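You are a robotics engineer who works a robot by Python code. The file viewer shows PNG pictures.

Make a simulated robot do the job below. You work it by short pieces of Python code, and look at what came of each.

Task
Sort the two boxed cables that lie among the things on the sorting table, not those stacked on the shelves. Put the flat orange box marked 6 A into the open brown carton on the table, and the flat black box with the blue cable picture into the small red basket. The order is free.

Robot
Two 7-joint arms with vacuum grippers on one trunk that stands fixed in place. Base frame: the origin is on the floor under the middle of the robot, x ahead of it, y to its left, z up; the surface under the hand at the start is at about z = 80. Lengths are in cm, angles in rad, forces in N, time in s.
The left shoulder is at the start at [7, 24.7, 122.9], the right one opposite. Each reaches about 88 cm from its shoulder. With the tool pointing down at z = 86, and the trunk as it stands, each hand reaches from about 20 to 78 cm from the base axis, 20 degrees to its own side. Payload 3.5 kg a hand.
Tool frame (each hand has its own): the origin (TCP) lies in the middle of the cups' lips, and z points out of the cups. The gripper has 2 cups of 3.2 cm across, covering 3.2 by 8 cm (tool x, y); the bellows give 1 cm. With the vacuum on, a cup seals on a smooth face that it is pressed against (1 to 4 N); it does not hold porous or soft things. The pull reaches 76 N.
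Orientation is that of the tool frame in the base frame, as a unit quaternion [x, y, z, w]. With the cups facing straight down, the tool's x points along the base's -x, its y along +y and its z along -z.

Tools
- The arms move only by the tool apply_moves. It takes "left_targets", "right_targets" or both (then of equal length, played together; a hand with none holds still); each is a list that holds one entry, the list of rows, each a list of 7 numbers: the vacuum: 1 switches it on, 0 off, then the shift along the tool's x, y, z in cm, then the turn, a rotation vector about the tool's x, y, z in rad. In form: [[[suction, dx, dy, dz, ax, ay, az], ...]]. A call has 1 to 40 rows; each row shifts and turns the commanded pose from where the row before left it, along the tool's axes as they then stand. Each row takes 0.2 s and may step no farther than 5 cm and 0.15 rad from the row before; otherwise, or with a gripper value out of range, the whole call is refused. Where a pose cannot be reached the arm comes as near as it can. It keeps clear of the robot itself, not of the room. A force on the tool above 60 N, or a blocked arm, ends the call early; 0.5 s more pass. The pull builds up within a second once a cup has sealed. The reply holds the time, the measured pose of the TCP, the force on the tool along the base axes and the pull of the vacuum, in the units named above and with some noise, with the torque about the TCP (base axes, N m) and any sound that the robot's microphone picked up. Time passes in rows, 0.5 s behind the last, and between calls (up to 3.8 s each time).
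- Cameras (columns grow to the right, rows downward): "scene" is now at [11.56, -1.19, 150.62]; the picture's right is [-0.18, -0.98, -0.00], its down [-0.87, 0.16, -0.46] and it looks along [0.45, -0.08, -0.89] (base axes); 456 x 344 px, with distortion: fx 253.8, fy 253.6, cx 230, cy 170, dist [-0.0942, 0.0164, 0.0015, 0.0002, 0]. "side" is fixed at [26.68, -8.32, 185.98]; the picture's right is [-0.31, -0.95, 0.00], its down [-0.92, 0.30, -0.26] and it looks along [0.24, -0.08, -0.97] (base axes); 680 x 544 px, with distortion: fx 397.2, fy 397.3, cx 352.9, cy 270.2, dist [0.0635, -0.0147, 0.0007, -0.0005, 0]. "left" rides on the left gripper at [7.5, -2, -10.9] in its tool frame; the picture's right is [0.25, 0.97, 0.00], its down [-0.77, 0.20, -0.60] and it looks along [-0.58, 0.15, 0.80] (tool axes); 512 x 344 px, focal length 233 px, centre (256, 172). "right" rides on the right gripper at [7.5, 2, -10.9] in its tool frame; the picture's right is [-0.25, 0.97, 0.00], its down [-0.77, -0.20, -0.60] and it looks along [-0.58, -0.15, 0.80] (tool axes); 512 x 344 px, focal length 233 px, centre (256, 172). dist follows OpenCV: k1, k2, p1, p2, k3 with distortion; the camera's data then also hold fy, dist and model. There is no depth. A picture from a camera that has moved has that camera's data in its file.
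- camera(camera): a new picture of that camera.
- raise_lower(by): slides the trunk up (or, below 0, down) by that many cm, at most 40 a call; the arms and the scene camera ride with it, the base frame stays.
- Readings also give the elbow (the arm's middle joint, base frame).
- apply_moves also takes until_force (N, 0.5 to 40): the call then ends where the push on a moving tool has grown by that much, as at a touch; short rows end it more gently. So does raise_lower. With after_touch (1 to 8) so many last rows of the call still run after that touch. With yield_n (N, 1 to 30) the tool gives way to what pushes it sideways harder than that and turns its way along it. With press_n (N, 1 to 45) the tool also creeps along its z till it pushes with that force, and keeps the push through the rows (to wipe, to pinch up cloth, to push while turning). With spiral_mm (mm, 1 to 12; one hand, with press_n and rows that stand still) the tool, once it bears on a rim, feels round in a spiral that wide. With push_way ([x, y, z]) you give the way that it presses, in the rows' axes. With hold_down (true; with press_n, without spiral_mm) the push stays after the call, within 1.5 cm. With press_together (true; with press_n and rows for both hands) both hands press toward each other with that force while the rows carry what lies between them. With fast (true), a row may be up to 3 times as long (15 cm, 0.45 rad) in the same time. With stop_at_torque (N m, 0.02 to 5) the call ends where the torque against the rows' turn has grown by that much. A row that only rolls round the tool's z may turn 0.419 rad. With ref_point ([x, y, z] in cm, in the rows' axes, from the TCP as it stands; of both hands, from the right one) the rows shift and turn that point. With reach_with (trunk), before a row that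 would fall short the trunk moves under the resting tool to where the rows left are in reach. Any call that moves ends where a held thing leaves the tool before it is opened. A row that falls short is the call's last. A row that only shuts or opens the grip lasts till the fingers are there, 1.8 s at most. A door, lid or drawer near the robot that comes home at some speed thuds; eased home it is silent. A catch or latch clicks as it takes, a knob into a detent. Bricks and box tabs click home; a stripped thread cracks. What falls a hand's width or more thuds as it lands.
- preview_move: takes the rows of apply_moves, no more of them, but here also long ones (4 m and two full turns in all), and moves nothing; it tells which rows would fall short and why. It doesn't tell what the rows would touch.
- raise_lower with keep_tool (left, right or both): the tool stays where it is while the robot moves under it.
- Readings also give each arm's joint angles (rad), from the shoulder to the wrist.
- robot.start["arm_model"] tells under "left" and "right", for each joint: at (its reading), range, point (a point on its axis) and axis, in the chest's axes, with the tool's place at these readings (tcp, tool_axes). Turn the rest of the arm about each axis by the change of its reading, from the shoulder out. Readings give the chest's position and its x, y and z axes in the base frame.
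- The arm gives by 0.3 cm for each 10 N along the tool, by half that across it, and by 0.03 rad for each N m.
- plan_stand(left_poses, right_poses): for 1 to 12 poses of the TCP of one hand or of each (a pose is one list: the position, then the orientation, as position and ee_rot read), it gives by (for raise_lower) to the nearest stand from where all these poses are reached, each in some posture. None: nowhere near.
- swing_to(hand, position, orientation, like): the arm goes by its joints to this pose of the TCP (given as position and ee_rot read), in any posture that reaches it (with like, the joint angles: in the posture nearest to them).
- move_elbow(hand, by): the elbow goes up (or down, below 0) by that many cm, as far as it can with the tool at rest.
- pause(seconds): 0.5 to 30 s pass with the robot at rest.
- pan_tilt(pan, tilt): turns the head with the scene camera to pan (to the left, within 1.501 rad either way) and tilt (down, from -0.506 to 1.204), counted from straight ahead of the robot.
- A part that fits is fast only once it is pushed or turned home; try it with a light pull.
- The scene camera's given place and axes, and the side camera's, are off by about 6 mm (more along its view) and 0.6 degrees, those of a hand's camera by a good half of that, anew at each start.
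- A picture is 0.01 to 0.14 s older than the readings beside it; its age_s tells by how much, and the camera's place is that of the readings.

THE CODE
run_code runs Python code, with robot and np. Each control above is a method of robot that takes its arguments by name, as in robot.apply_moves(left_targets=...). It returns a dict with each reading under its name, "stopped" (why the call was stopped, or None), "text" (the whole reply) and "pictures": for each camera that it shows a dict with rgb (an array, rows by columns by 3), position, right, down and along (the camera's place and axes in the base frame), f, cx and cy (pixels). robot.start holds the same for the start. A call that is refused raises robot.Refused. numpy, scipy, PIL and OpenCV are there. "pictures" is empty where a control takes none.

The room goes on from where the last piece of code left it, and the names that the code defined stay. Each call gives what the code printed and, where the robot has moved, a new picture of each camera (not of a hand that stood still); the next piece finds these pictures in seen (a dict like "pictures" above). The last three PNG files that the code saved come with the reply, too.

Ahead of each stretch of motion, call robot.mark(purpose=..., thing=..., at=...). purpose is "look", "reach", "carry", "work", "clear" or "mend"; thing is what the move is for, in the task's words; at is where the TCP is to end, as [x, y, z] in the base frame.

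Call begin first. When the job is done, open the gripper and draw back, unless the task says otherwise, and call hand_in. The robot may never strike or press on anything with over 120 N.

Request:
begin()

```text
The code runs in /workdir/runs/start0.
clock: 0.0
left_position: [52.32, 3.16, 118.91]
left_ee_rot: [0.0, 1.0, 0.0, 0.0]
left_contact_force: [0.3, 0.7, 1.2]
left_moment: [-0.01, 0.01, -0.04]
left_pull: 0.0
left_joint angles: [2.588, -0.084, 0.641, 1.592, 0.49, -0.995, 0.176]
left_elbow: [27.56, 19.85, 151.91]
right_position: [50.02, -39.26, 118.56]
right_ee_rot: [-0.001, 1.0, 0.0, 0.0]
right_contact_force: [-0.8, 0.3, 0.5]
right_moment: [0.0, -0.02, 0.0]
right_pull: 0.0
right_joint angles: [2.789, 0.215, -0.173, 1.801, 0.237, -0.941, -0.431]
right_elbow: [21.96, -32.77, 154.44]
trunk travel left (down, up): [-72.5, 11.5]
chest position: [0.11, -0.03, 122.94]
chest axes: [[1.0, -0.0002, -0.0001], [0.0002, 1.0, 0.0001], [0.0001, -0.0001, 1.0]]
head pan, tilt: [-0.176, 1.091]
at 0 s; pictures: scene, right, left, side
```

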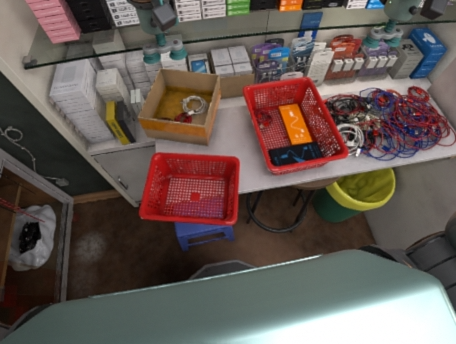

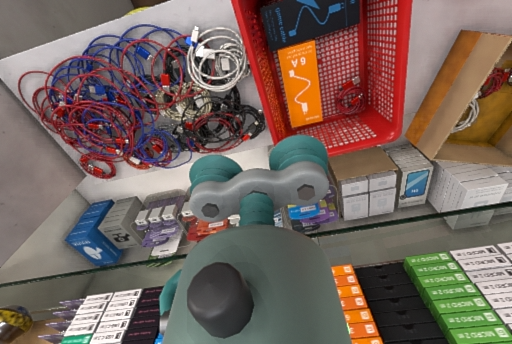

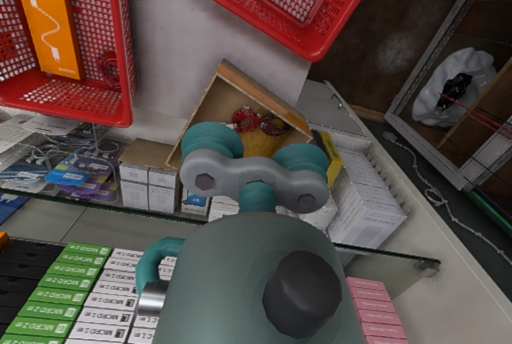

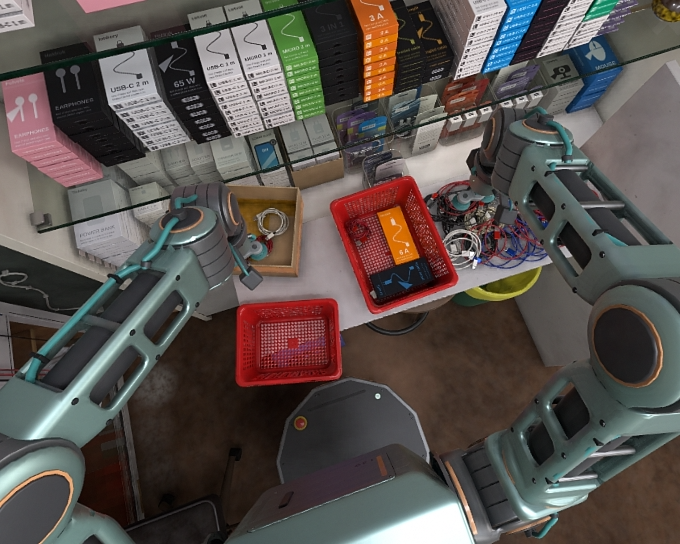

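```python
from PIL import Image
import cv2
S=robot.start
print(S.keys())
for k,p in S['pictures'].items():
    print(k,{a:(b if a!='rgb' else b.shape) for a,b in p.items()})
print(S['arm_model'])
def crop(p,box,s,name):
    im=Image.fromarray(p['rgb']).crop(box); im=im.resize((int(im.width*s),int(im.height*s)),Image.BICUBIC); im.save(name)
P0=S['pictures']
crop(P0['side'],(200,140,500,400),4,'a.png')
crop(P0['scene'],(120,50,380,260),4.5,'b.png')
crop(P0['right'],(200,0,512,220),4,'c.png')
```

```text
dict_keys(['stopped', 'text', 'clock', 'left_position', 'left_ee_rot', 'left_contact_force', 'left_moment', 'left_pull', 'left_joint angles', 'left_elbow', 'right_position', 'right_ee_rot', 'right_contact_force', 'right_moment', 'right_pull', 'right_joint angles', 'right_elbow', 'trunk travel left (down, up)', 'chest position', 'chest axes', 'head pan, tilt', 'pictures', 'arm_model'])
scene {'position': array([ 11.56,  -1.19, 150.62]), 'right': array([-1.763e-01, -9.843e-01, -1.000e-04]), 'down': array([-0.8732,  0.1565, -0.4615]), 'along': array([ 0.4543, -0.0813, -0.8871]), 'f': 253.8, 'cx': 230.0, 'cy': 170.0, 'fy': 253.6, 'dist': array([-0.0942,  0.0164,  0.0015,  0.0002,  0.    ]), 'model': 'radial', 'age_s': 0.041, 'rgb': (344, 456, 3)}
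right {'position': array([ 42.55, -37.13, 129.59]), 'right': array([ 0.252 ,  0.9677, -0.0017]), 'down': array([ 0.7717, -0.1999,  0.6039]), 'along': array([ 0.5841, -0.1535, -0.7971]), 'f': 232.9, 'cx': 256.0, 'cy': 172.0, 'age_s': 0.028, 'rgb': (344, 512, 3)}
left {'position': array([ 44.92,   1.25, 129.78]), 'right': array([-2.528e-01,  9.675e-01, -4.000e-04]), 'down': array([0.7702, 0.2015, 0.6052]), 'along': array([ 0.5855,  0.1527, -0.7962]), 'f': 232.9, 'cx': 256.0, 'cy': 172.0, 'age_s': 0.048, 'rgb': (344, 512, 3)}
side {'position': array([ 26.68,  -8.32, 185.98]), 'right': array([-0.31  , -0.9507,  0.    ]), 'down': array([-0.9189,  0.2996, -0.2564]), 'along': array([ 0.2438, -0.0795, -0.9666]), 'f': 397.2, 'cx': 352.9, 'cy': 270.2, 'fy': 397.3, 'dist': array([ 0.0635, -0.0147,  0.0007, -0.0005,  0.    ]), 'model': 'radial', 'age_s': 0.048, 'rgb': (544, 680, 3)}
{'left': {'at': [2.58902, -0.08308, 0.64019, 1.59157, 0.49079, -0.99449, 0.17558], 'range': [[-1.15192, 2.96706], [-0.40143, 2.56563], [-2.56563, 2.56563], [0.03491, 2.51327], [-1.46608, 1.46608], [-2.00713, 2.00713], [-3.00197, 3.00197]], 'point': [[6.98, 17.44, 0.01], [6.98, 24.69, 0.0], [12.59, 23.8, 9.1], [27.71, 19.88, 28.87], [45.91, 4.38, 19.17], [52.32, 3.24, 14.94], [52.32, 3.24, 9.44]], 'axis': [[0.0, -1.0, 0.0001], [-0.8512, 0.0001, 0.5248], [-0.523, 0.0829, -0.8483], [0.5434, 0.7992, -0.2569], [0.5365, -0.0952, 0.8385], [-0.1749, -0.9846, 0.0001], [-0.0001, 0.0001, 1.0]], 'slides': [False, False, False, False, False, False, False], 'tcp': [52.32, 3.24, -4.06], 'tool_axes': [[-1.0, 0.0002, -0.0001], [0.0002, 1.0, -0.0001], [0.0001, -0.0001, -1.0]]}, 'right': {'at': [2.78956, 0.21537, -0.17209, 1.80066, 0.23736, -0.94003, -0.43057], 'range': [[-1.15192, 2.96706], [-0.40143, 2.56563], [-2.56563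, 2.56563], [0.03491, 2.51327], [-1.46608, 1.46608], [-2.00713, 2.00713], [-3.00197, 3.00197]], 'point': [[6.98, -17.4, 0.01], [6.98, -24.65, 0.01], [10.59, -26.94, 9.84], [21.85, -32.8, 31.61], [44.29, -36.5, 19.45], [49.99, -39.12, 14.87], [49.99, -39.12, 9.37]], 'axis': [[0.0, -1.0, 0.0001], [0.9387, -0.0001, -0.3447], [0.3367, -0.2136, 0.9171], [0.2334, 0.9625, 0.1385], [-0.5357, 0.2461, -0.8077], [-0.4176, -0.9086, 0.0001], [0.0001, -0.0002, -1.0]], 'slides': [False, False, False, False, False, False, False], 'tcp': [50.0, -39.12, -4.13], 'tool_axes': [[-1.0, 0.0003, -0.0001], [0.0003, 1.0, -0.0002], [0.0001, -0.0002, -1.0]]}}
at 0 s; pictures: a.png, b.png, c.png
```

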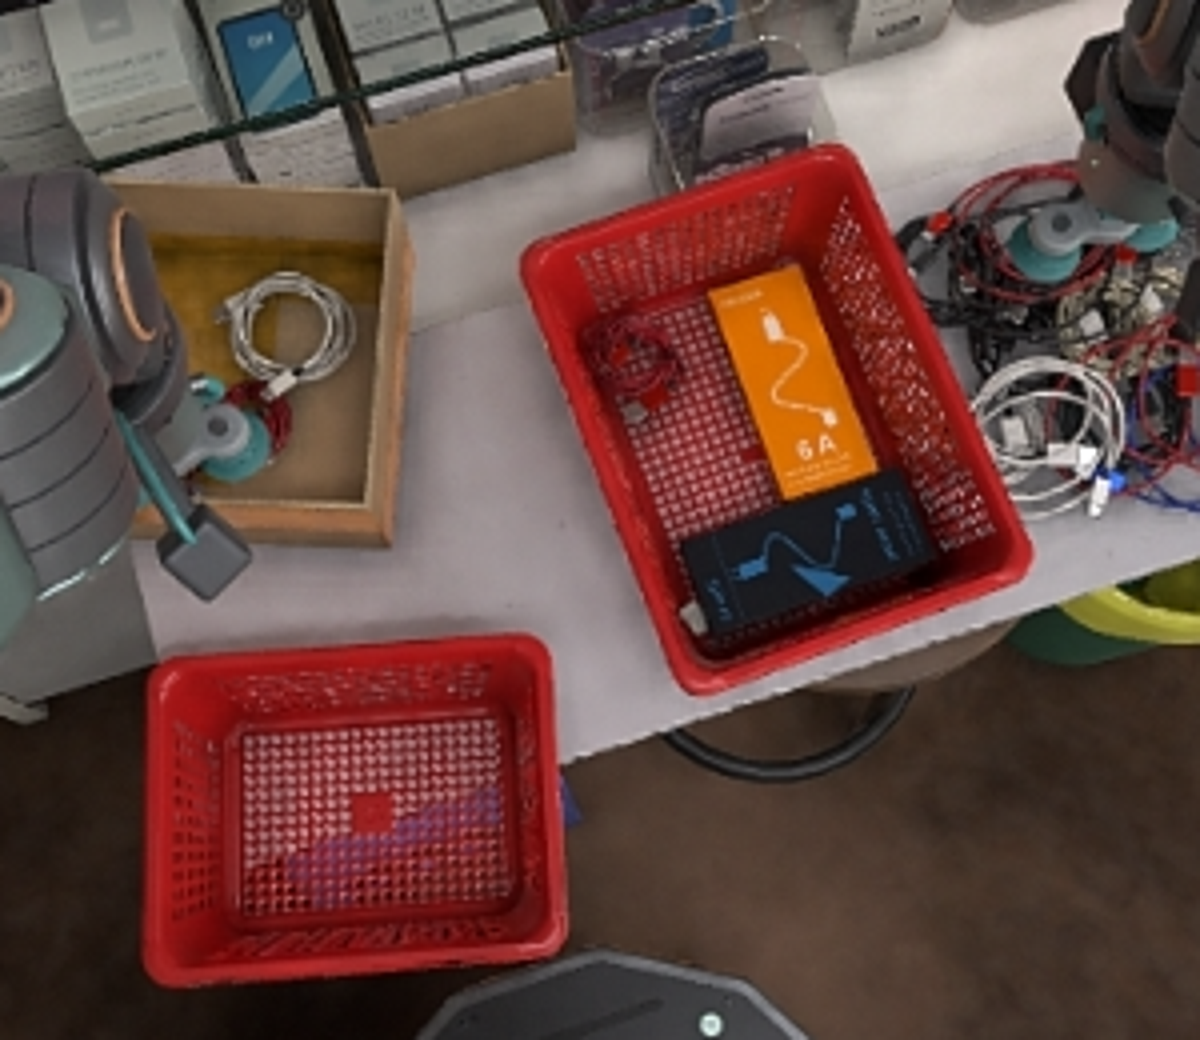

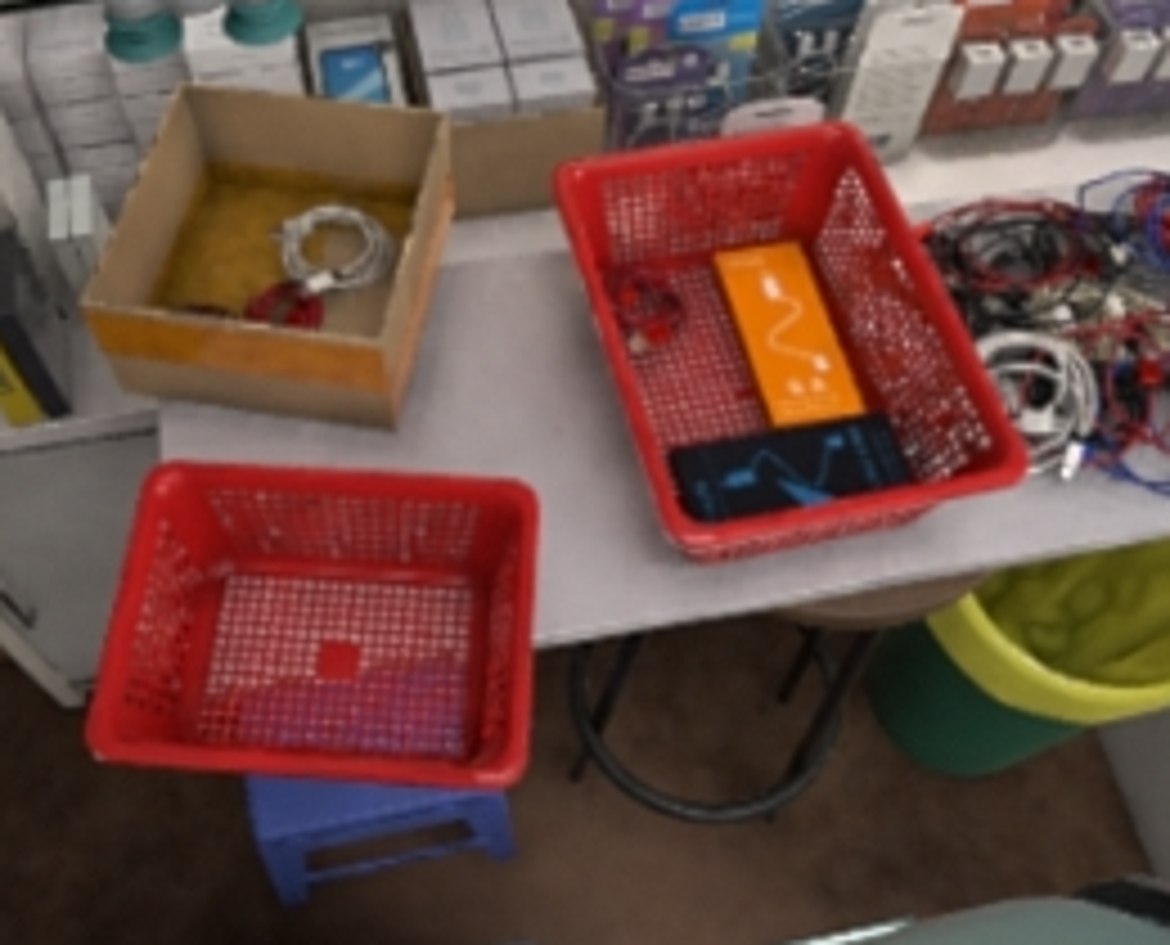

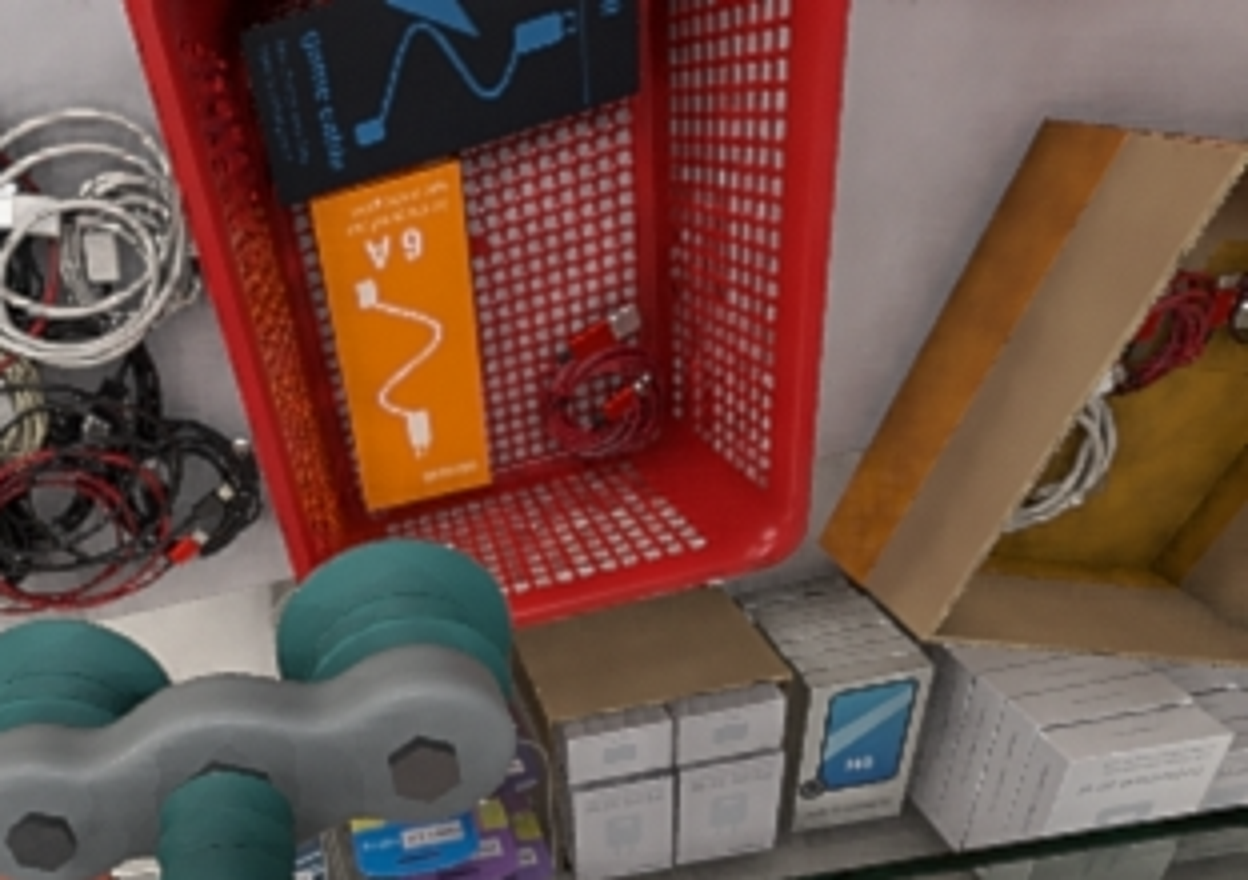

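```python
def avg(cam,n=6):
    ps=[robot.camera(camera=cam)['pictures'][cam] for i in range(n)]
    p=dict(ps[-1]); p['rgb']=np.mean([q['rgb'].astype(float) for q in ps],0).round().astype(np.uint8)
    for k in ['position','right','down','along']: p[k]=np.mean([q[k] for q in ps],0)
    return p
A={c:avg(c) for c in ['side','scene','right','left']}
def KD(p):
    K=np.array([[p['f'],0,p['cx']],[0,p.get('fy',p['f']),p['cy']],[0,0,1.]])
    return K,np.array(p.get('dist',np.zeros(5)),float)
def ray(p,uv):
    K,D=KD(p)
    n=cv2.undistortPoints(np.array(uv,float).reshape(1,1,2),K,D).ravel()
    d=n[0]*p['right']+n[1]*p['down']+p['along']; return p['position'],d/np.linalg.norm(d)
def atz(p,uv,z):
    o,d=ray(p,uv); return o+d*(z-o[2])/d[2]
def proj(p,X):
    K,D=KD(p); X=np.atleast_2d(np.array(X,float))-p['position']
    c=np.stack([X@p['right'],X@p['down'],X@p['along']],1)
    return cv2.projectPoints(c,np.zeros(3),np.zeros(3),K,D)[0].reshape(-1,2)
def tri(obs):
    M=np.zeros((3,3));b=np.zeros(3)
    for p,uv in obs:
        o,d=ray(p,uv);Q=np.eye(3)-np.outer(d,d);M+=Q;b+=Q@o
    X=np.linalg.solve(M,b)
    return X,[np.round(proj(p,X)[0]-uv,1) for p,uv in obs]
from PIL import ImageDraw
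def grid(p,box,s,name,step=10,pts=None,gam=1.0):
    a=(255*(p['rgb']/255.)**gam).astype(np.uint8)
    im=Image.fromarray(a).crop(box); im=im.resize((int(im.width*s),int(im.height*s)),Image.BICUBIC)
    d=ImageDraw.Draw(im)
    for u in range(-(-box[0]//step)*step,box[2],step):
        x=(u-box[0]+.5)*s; d.line([(x,0),(x,8)],fill=(255,255,0)); d.text((x+2,8),str(u),fill=(255,255,0))
        for v in range(-(-box[1]//step)*step,box[3],step):
            y=(v-box[1]+.5)*s; d.ellipse([x-1,y-1,x+1,y+1],fill=(0,255,0))
    for v in range(-(-box[1]//step)*step,box[3],step):
        y=(v-box[1]+.5)*s; d.line([(0,y),(8,y)],fill=(255,255,0)); d.text((10,y-5),str(v),fill=(255,255,0))
    if pts is not None:
        for u,v in pts:
            x=(u-box[0]+.5)*s;y=(v-box[1]+.5)*s; d.line([(x-6,y),(x+6,y)],fill=(0,255,255));d.line([(x,y-6),(x,y+6)],fill=(0,255,255))
    im.save(name)
grid(A['side'],(340,190,460,320),9,'a.png',gam=.7)
grid(A['scene'],(240,70,360,185),9,'b.png',gam=.7)
grid(A['right'],(240,0,380,140),8,'c.png',gam=.7)
```

```text
at 0 s; pictures: a.png, b.png, c.png
```

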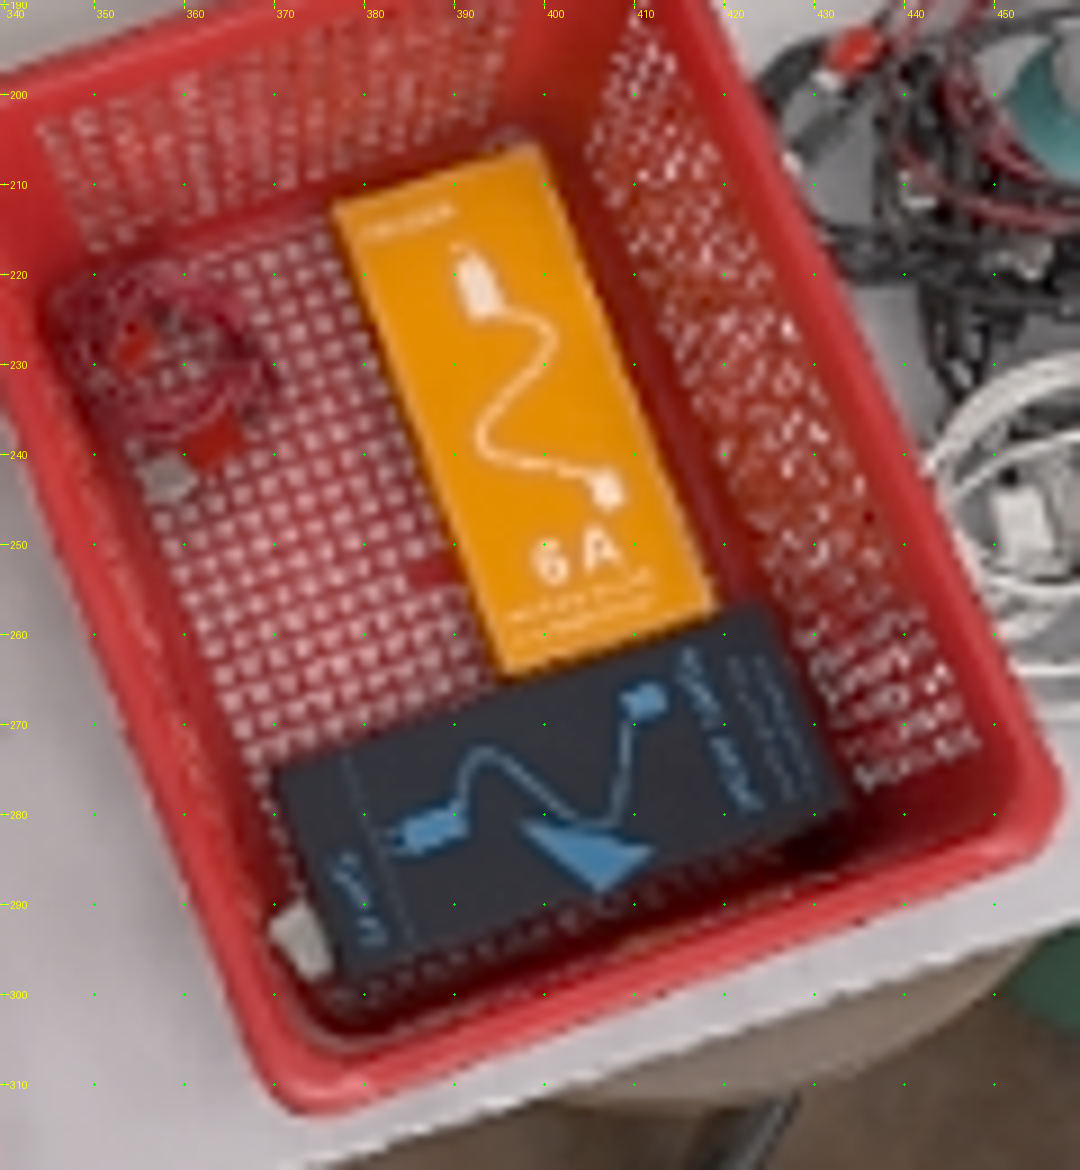

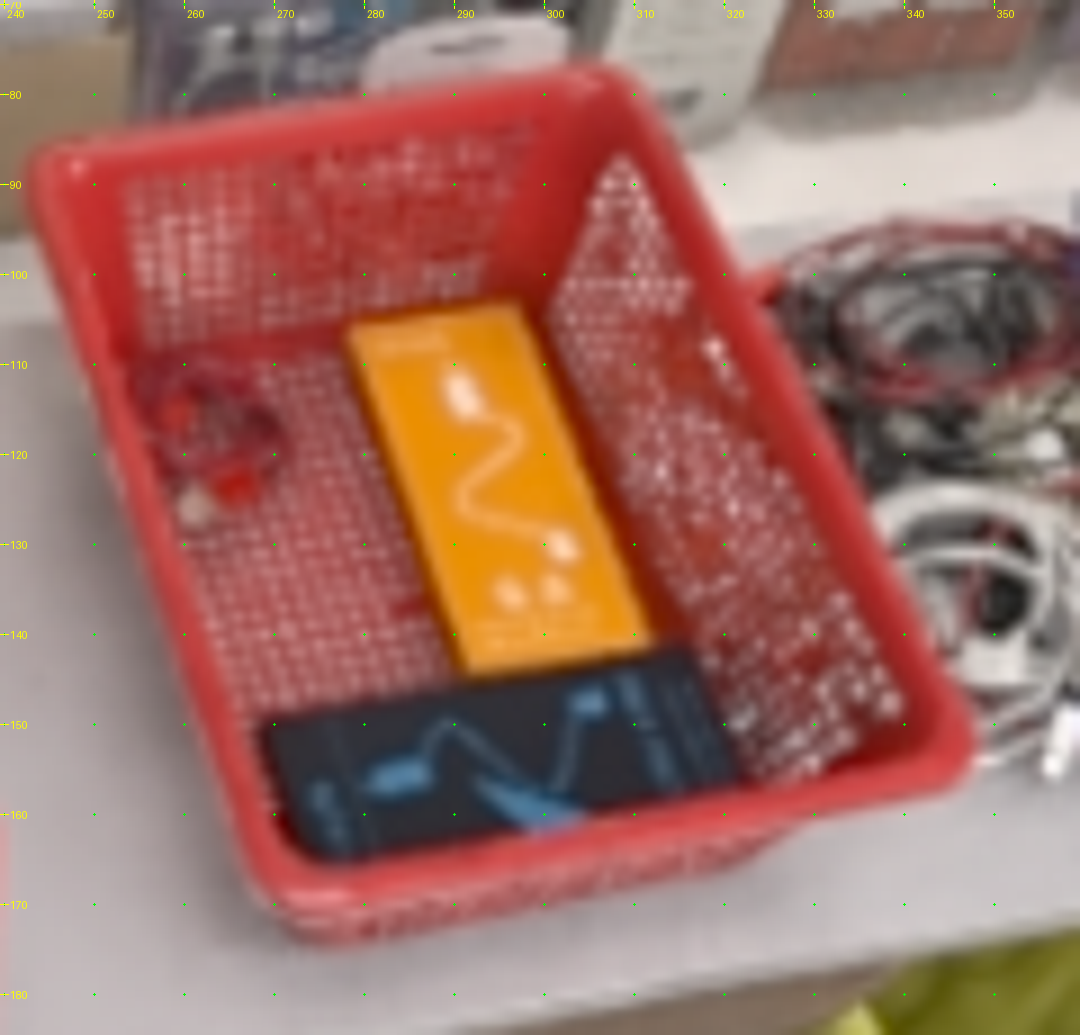

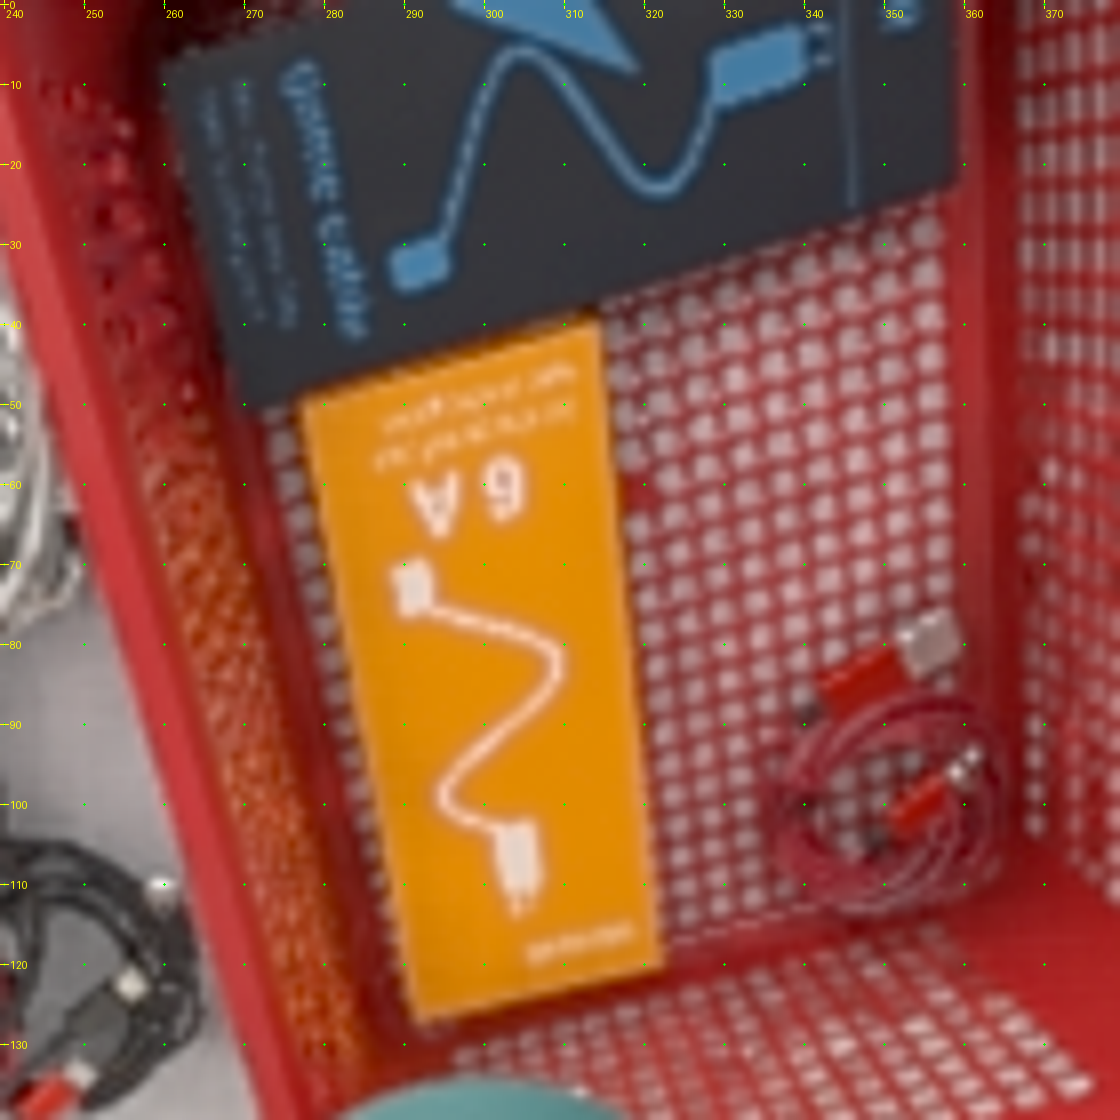

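```python
def U(box,s): return lambda x,y:(x/s+box[0]-.5,y/s+box[1]-.5)
us=U((340,190),9);uc=U((240,70),9);ur=U((240,0),8)
F={'oFL':[(332,203),(347,325),(665,966)],'oFR':[(540,143),(518,303),(417,1022)],'oNR':[(718,607),(655,645),(300,398)],'oNL':[(503,680),(468,677),(600,315)],
'obig':[(477,287),(461,395),(517,858)],'osm':[(607,490),(564,546),(413,588)],
'bFL':[(272,767),(262,722),(958,187)],'bFR':[(762,600),(690,643),(243,418)],'bNR':[(848,805),None,(160,62)],'bbig':[(428,832),(398,778),(760,66)],'bsm':[(645,702),(590,704),(420,266)],'btri':[(522,822),(473,775),(640,73)]}
for k,v in F.items():
    obs=[(A[c],u(*q)) for c,u,q in zip(['side','scene','right'],[us,uc,ur],v) if q]
    X,r=tri(obs);print(k,X.round(2),r)
grid(A['left'],(0,0,180,150),6.5,'a.png',gam=.7)
grid(A['side'],(210,170,360,400),5.5,'b.png',gam=.7)
grid(A['scene'],(125,60,255,235),7,'c.png',gam=.7)
```

```text
oFL [ 66.78 -28.32  83.64] [array([ 0.2, -1.7]), array([1.1, 2. ]), array([2.7, 0.8])]
oFR [ 66.4  -34.96  84.22] [array([ 0.4, -1.7]), array([1.1, 1.8]), array([2.7, 0.6])]
oNR [ 50.85 -35.09  83.77] [array([ 0.5, -1.7]), array([0.8, 1.4]), array([ 2.5, -0.2])]
oNL [ 51.01 -28.38  83.01] [array([ 0.3, -2.1]), array([0.9, 1.7]), array([ 2.6, -0.4])]
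obig [ 62.81 -31.7   83.58] [array([ 0.4, -1.8]), array([1.2, 1.9]), array([2.9, 0.6])]
osm [ 55.44 -33.26  83.72] [array([ 0.5, -2.1]), array([0.9, 1.7]), array([ 2.8, -0.2])]
bFL [ 50.6  -20.82  82.79] [array([-0.2, -1.8]), array([1. , 1.7]), array([ 2.2, -0.1])]
bFR [ 50.79 -36.42  83.68] [array([ 0.3, -2.1]), array([0.8, 1.3]), array([ 2.1, -1. ])]
bNR [ 44.15 -37.07  80.75] [array([-0.2, -0.2]), array([-0.3, -0.5])]
bbig [ 47.35 -24.73  83.03] [array([ 0.4, -2.4]), array([0.8, 2. ]), array([ 2.9, -0.5])]
bsm [ 48.97 -32.1   83.48] [array([ 0.4, -2.2]), array([0.8, 1.6]), array([ 2.5, -0.8])]
btri [ 46.75 -27.25  83.54] [array([-0.2, -2.5]), array([1.2, 1.9]), array([ 2.6, -0.9])]
at 0 s; pictures: a.png, b.png, c.png
```

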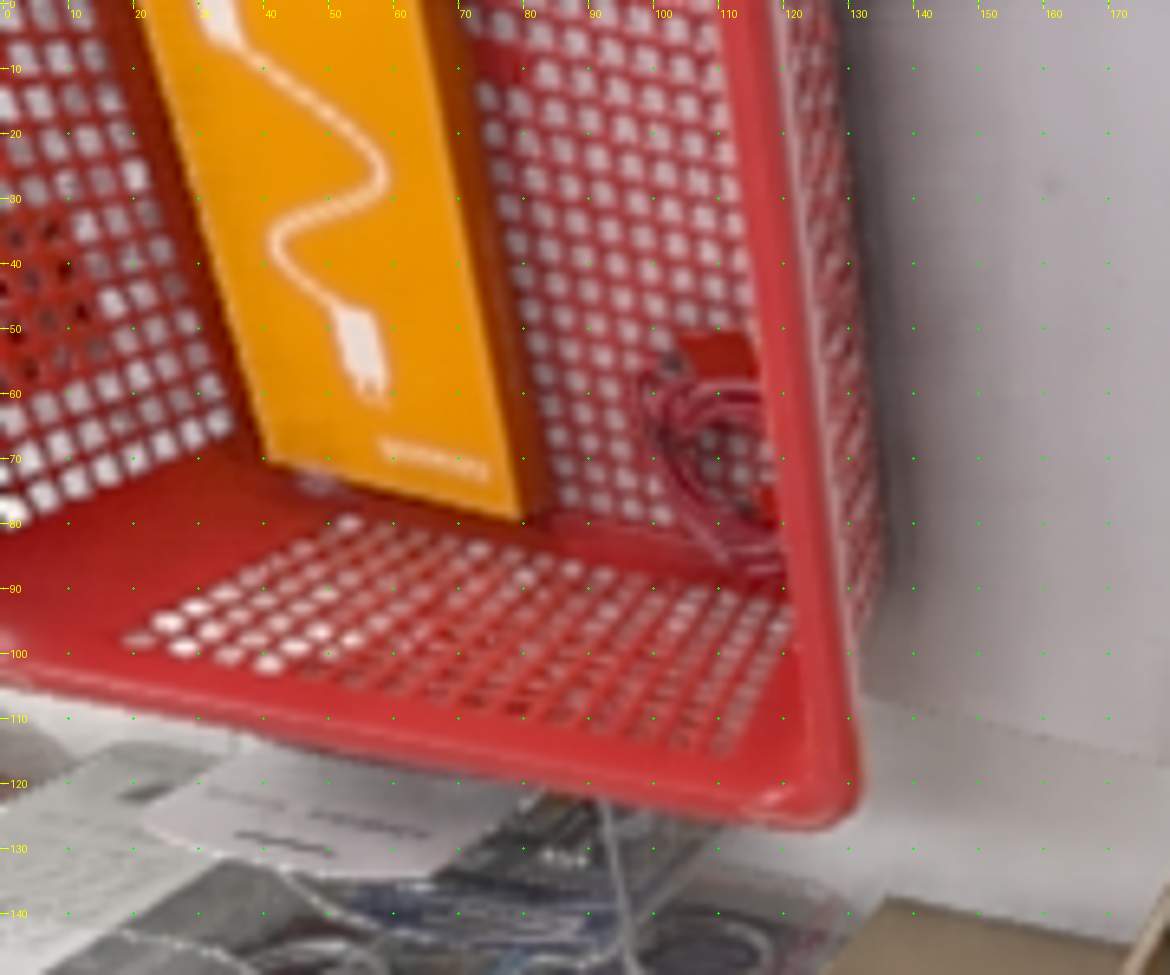

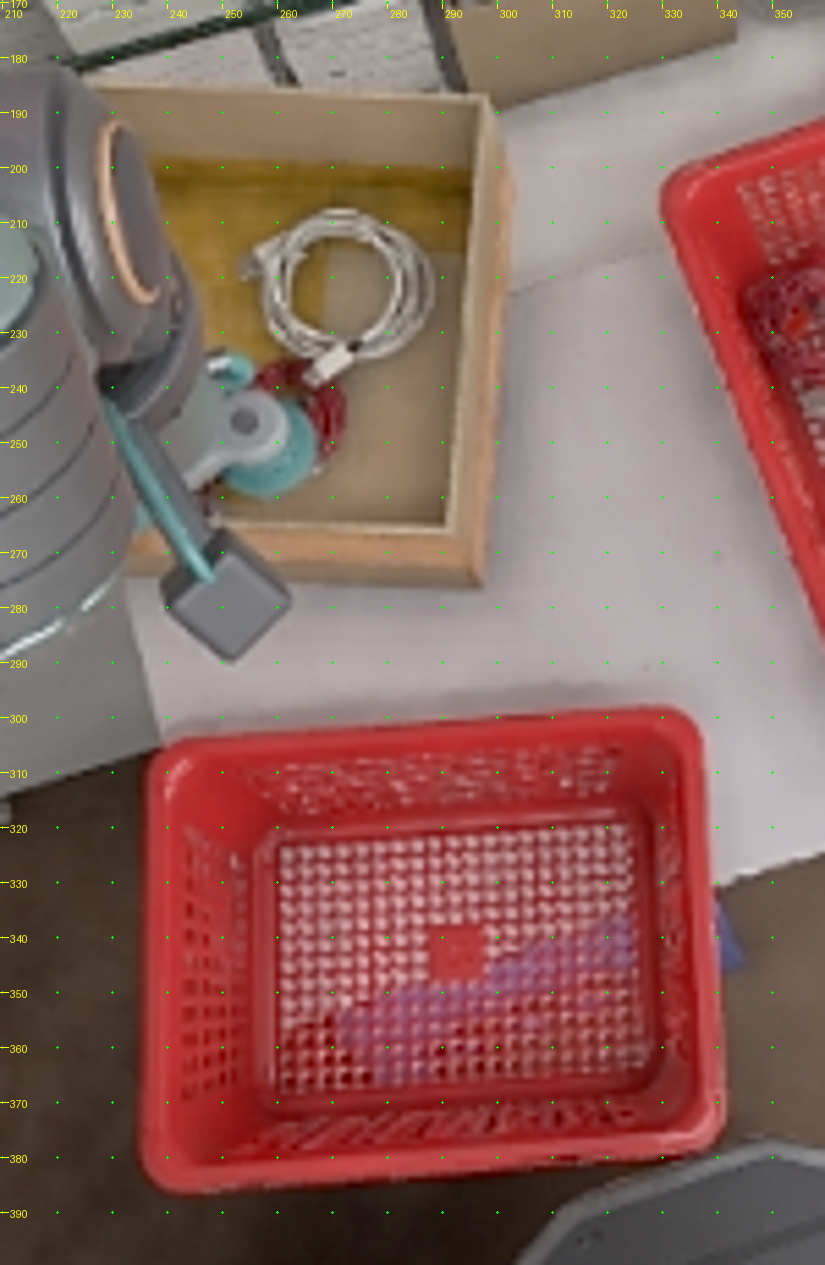

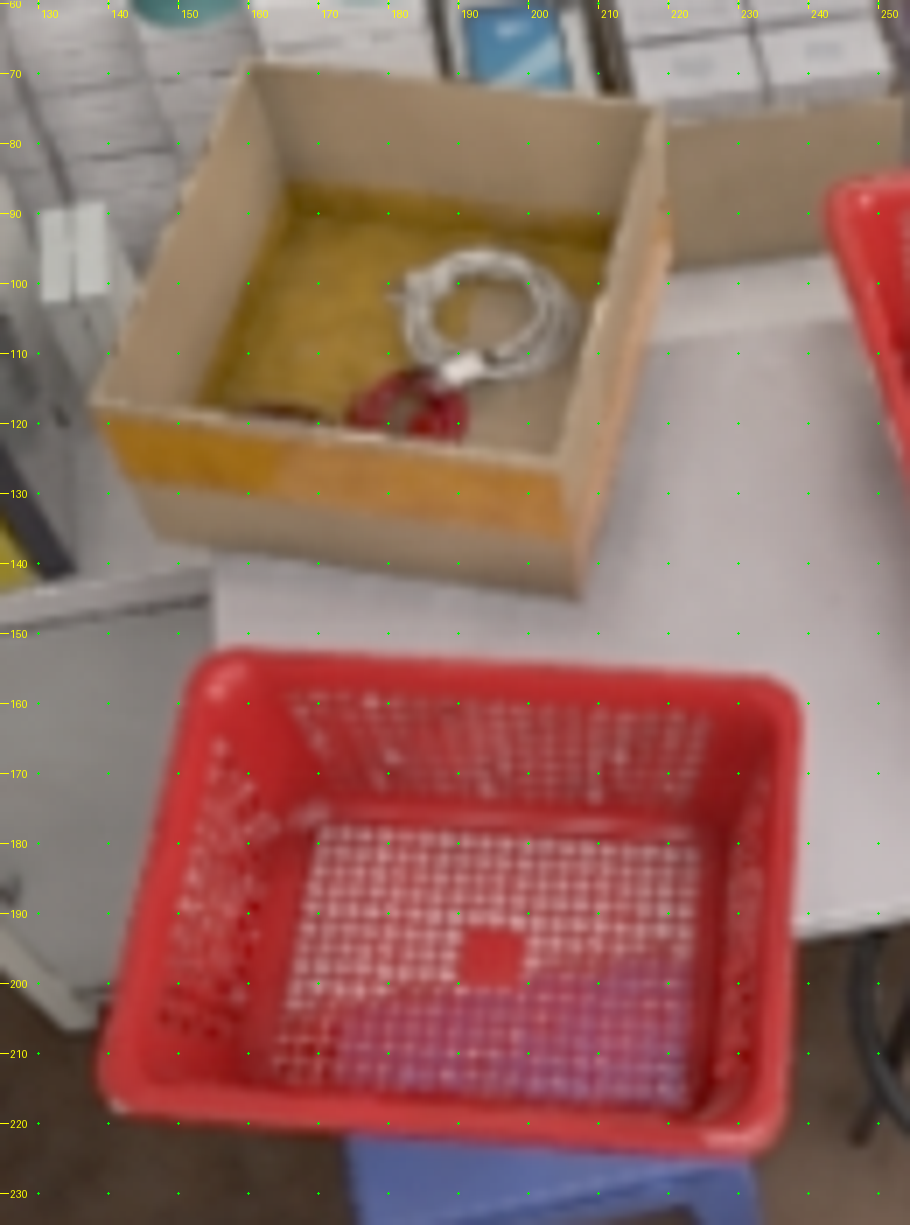

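```python
grid(A['left'],(150,0,380,190),5,'a.png',gam=.7)
grid(A['right'],(372,0,512,225),5.5,'b.png',gam=.7)
grid(A['side'],(0,0,680,300),2,'c.png',step=50,gam=.8)
```

```text
at 0 s; pictures: a.png, b.png, c.png
```

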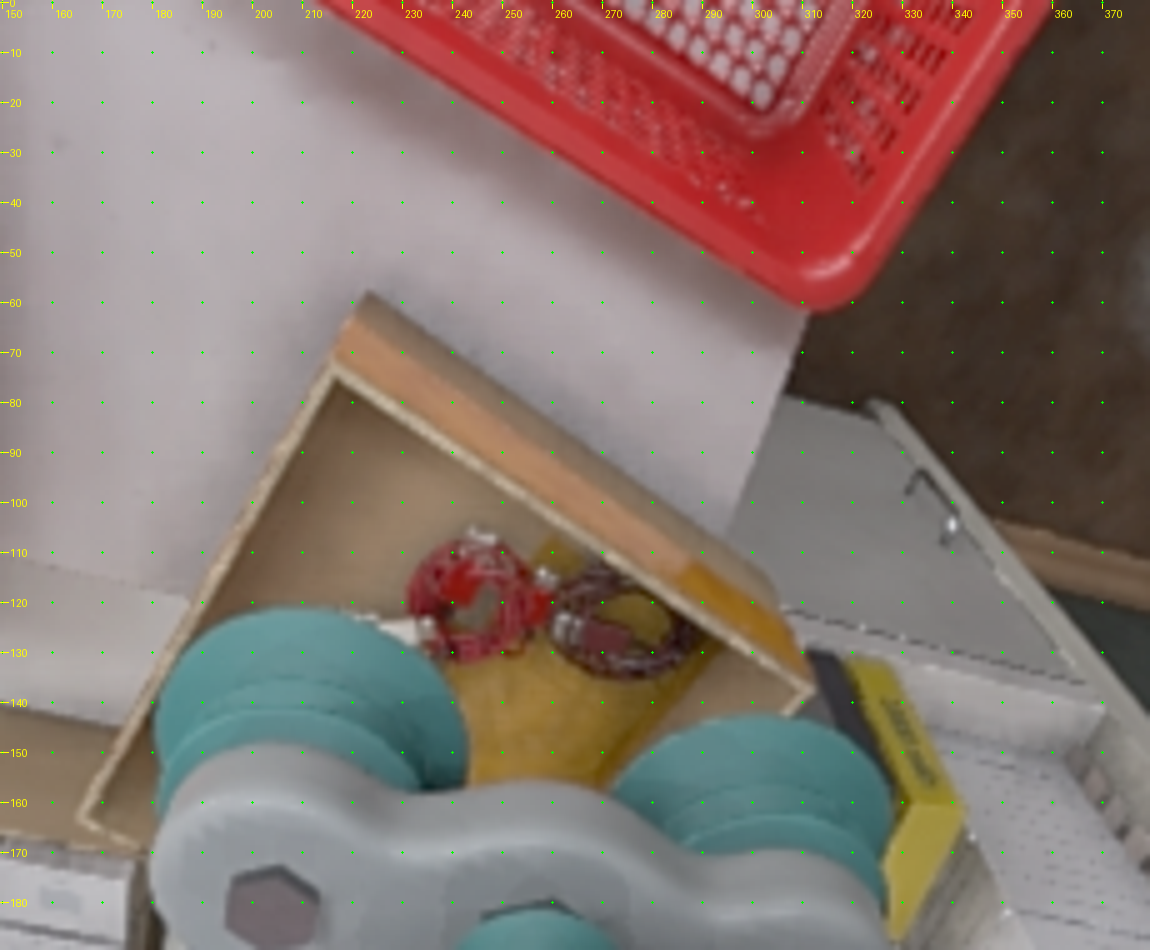

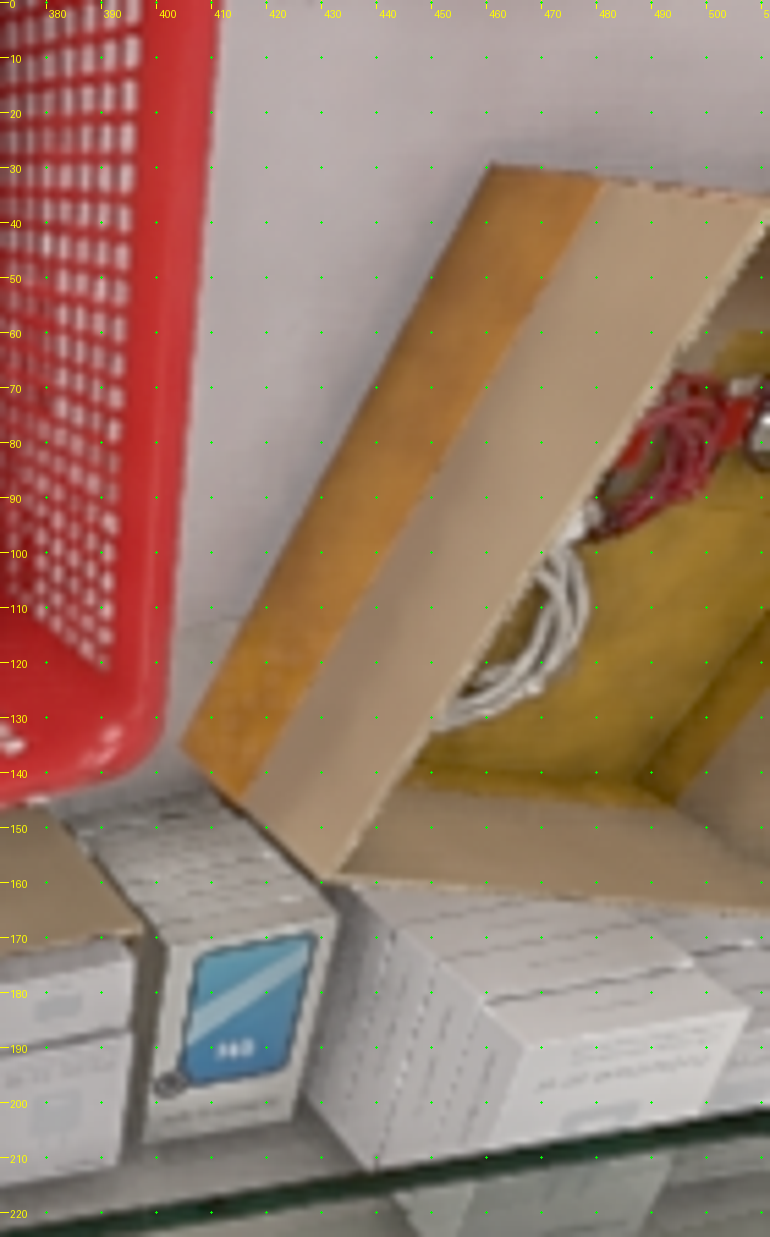

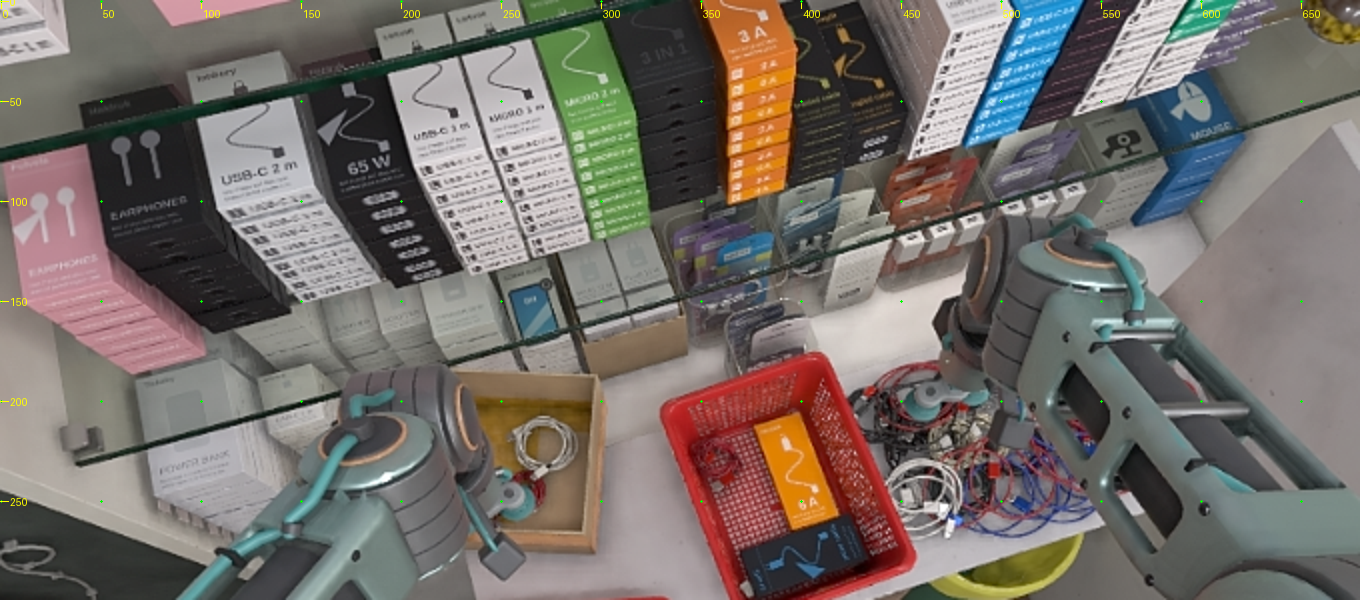

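```python
from scipy.optimize import least_squares
from scipy.spatial.transform import Rotation as R
OB={}
def add(k,c,uv): OB.setdefault(k,{})[c]=uv
for k,v in F.items():
    for c,u,q in zip(['side','scene','right'],[us,uc,ur],v):
        if q: add(k,c,u(*q))
ul=U((0,0),6.5)
for k,q in dict(oFL=(522,518),oFR=(268,460),obig=(358,345)).items(): add(k,'left',ul(*q))
us2=U((210,170),5.5);uc2=U((125,60),7);ul2=U((150,0),5);ur2=U((372,0),5.5)
for k,q in dict(cTFR=(487,96),cTNR=(453,532),cBNR=(484,587),cBFR=(514,168),sC=(456,953),sFL=(282,845),sFR=(628,825),sNR=(643,1065),sNL=(280,1092),wplug=(333,362)).items(): add(k,'side',us2(*q))
for k,q in dict(cTFL=(247,60),cTFR=(661,107),cTNR=(562,463),cTNL=(93,400),cBNR=(580,600),cBNL=(158,540),sC=(492,958),sFL=(320,825),sFR=(698,847),sNR=(688,1110),sNL=(272,1085),wplug=(461,370)).items(): add(k,'scene',uc2(*q))
for k,q in dict(cTFR=(76,822),cTNR=(331,361),cTNL=(815,691),cBNR=(369,290),cBNL=(770,578),sFL=(764,110)).items(): add(k,'left',ul2(*q))
for k,q in dict(cTFR=(325,880),cBNR=(491,162),cBFR=(179,745)).items(): add(k,'right',ur2(*q))
cams=['side','scene','right','left']
def adj(p,d):
    q=dict(p); Rm=R.from_rotvec(d[3:]).as_matrix(); q['position']=p['position']+d[:3]
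    for k in ['right','down','along']: q[k]=Rm@p[k]
    return q
keys=[k for k in OB if len(OB[k])>1]
X0=np.array([tri([(A[c],uv) for c,uv in OB[k].items()])[0] for k in keys])
sig={'side':(.5,.008),'scene':(.5,.008),'right':(.25,.005),'left':(.25,.005)}
def res(x):
    r=[];C={}
    for i,c in enumerate(cams):
        d=x[6*i:6*i+6];C[c]=adj(A[c],d);r+=list(d[:3]/sig[c][0])+list(d[3:]/sig[c][1])
    X=x[24:].reshape(-1,3)
    for k,Xk in zip(keys,X):
        for c,uv in OB[k].items(): r+=list((proj(C[c],Xk)[0]-uv)/.5)
    return np.array(r)
sol=least_squares(res,np.r_[np.zeros(24),X0.ravel()],loss='soft_l1')
C={c:adj(A[c],sol.x[6*i:6*i+6]) for i,c in enumerate(cams)}
D={c:sol.x[6*i:6*i+6] for i,c in enumerate(cams)}
print({c:d.round(3) for c,d in D.items()})
PT=dict(zip(keys,sol.x[24:].reshape(-1,3)))
for k in keys: print(k,PT[k].round(2),{c:np.round(proj(C[c],PT[k])[0]-uv,1).tolist() for c,uv in OB[k].items()})
print('cTFL',atz(C['scene'],OB['cTFL']['scene'],PT['cTFR'][2]))
grid(A['scene'],(0,0,456,120),3,'a.png',step=20,gam=.8)
grid(A['left'],(0,150,512,344),2.7,'b.png',step=20,gam=.8)
grid(A['right'],(0,150,512,344),2.7,'c.png',step=20,gam=.8)
```

```text
{'side': array([ 0.122, -0.053,  0.122, -0.003,  0.001,  0.005]), 'scene': array([-0.103, -0.337, -0.647, -0.001,  0.009, -0.001]), 'right': array([-0.341,  0.025,  0.282,  0.002, -0.   , -0.001]), 'left': array([ 0.321,  0.06 , -0.134,  0.002, -0.003,  0.001])}
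oFL [ 66.77 -28.51  82.67] {'side': [0.1, 0.2], 'scene': [0.0, 0.3], 'right': [0.0, -0.1], 'left': [-0.1, 0.4]}
oFR [ 66.76 -35.32  82.72] {'side': [0.0, -0.1], 'scene': [-0.2, 0.2], 'right': [0.0, 0.2], 'left': [-0.1, -0.1]}
oNR [ 50.67 -35.36  82.87] {'side': [0.2, 0.4], 'scene': [-0.1, -0.1], 'right': [0.0, 0.2]}
oNL [ 50.78 -28.54  82.38] {'side': [-0.0, -0.1], 'scene': [-0.1, -0.0], 'right': [-0.1, -0.1]}
obig [ 62.75 -31.97  82.72] {'side': [0.4, 0.0], 'scene': [0.3, 0.1], 'right': [0.3, 0.2], 'left': [0.2, -0.0]}
osm [ 55.38 -33.53  82.7 ] {'side': [0.2, -0.1], 'scene': [-0.1, 0.1], 'right': [0.1, -0.0]}
bFL [ 50.26 -20.91  82.56] {'side': [-0.4, 0.1], 'scene': [0.1, -0.4], 'right': [-0.2, -0.1]}
bFR [ 50.71 -36.72  82.68] {'side': [-0.1, -0.2], 'scene': [-0.2, -0.2], 'right': [-0.2, -0.2]}
bNR [ 43.84 -36.9   82.9 ] {'side': [0.1, 0.1], 'right': [0.1, 0.1]}
bbig [ 47.04 -24.87  82.58] {'side': [0.1, -0.4], 'scene': [-0.1, 0.2], 'right': [0.0, -0.1]}
bsm [ 48.77 -32.31  82.73] {'side': [0.0, -0.2], 'scene': [-0.2, -0.0], 'right': [-0.1, -0.1]}
btri [ 46.47 -27.4   83.03] {'side': [-0.5, -0.5], 'scene': [0.3, 0.1], 'right': [-0.1, -0.2]}
cTFR [76.57 -9.66 90.89] {'side': [0.1, -0.2], 'scene': [0.0, -0.5], 'left': [0.2, -0.2], 'right': [0.0, -0.2]}
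cTNR [56.17 -2.32 91.27] {'side': [0.0, 0.1], 'scene': [-0.1, 0.0], 'left': [-0.1, 0.0]}
cBNR [56.29 -2.31 80.51] {'side': [-0.0, 0.1], 'scene': [0.1, 0.3], 'left': [-0.1, 0.1], 'right': [0.1, 0.1]}
cBFR [76.78 -9.72 80.49] {'side': [-0.0, 2.7], 'right': [-0.0, 0.7]}
sC [39.43  3.72 80.8 ] {'side': [0.0, -0.0], 'scene': [-0.0, -0.0]}
sFL [46.92 10.29 80.65] {'side': [0.0, 0.1], 'scene': [0.3, -0.0], 'left': [0.2, 0.1]}
sFR [42.71 -5.67 81.22] {'side': [-0.4, 0.0], 'scene': [0.4, 0.0]}
sNR [31.81 -3.22 80.14] {'side': [0.1, -0.0], 'scene': [-0.1, -0.0]}
sNL [35.94 13.4  79.6 ] {'side': [-0.1, 0.0], 'scene': [0.1, -0.0]}
wplug [69.14  1.58 82.71] {'side': [-0.1, 0.0], 'scene': [0.1, 0.0]}
cTNL [63.09 16.84 91.4 ] {'scene': [-0.2, -0.1], 'left': [-0.1, -0.1]}
cBNL [63.33 17.04 80.65] {'scene': [-0.0, -0.0], 'left': [-0.0, -0.0]}
cTFL [83.41371442  9.55895768 90.88754037]
at 0 s; pictures: a.png, b.png, c.png
```

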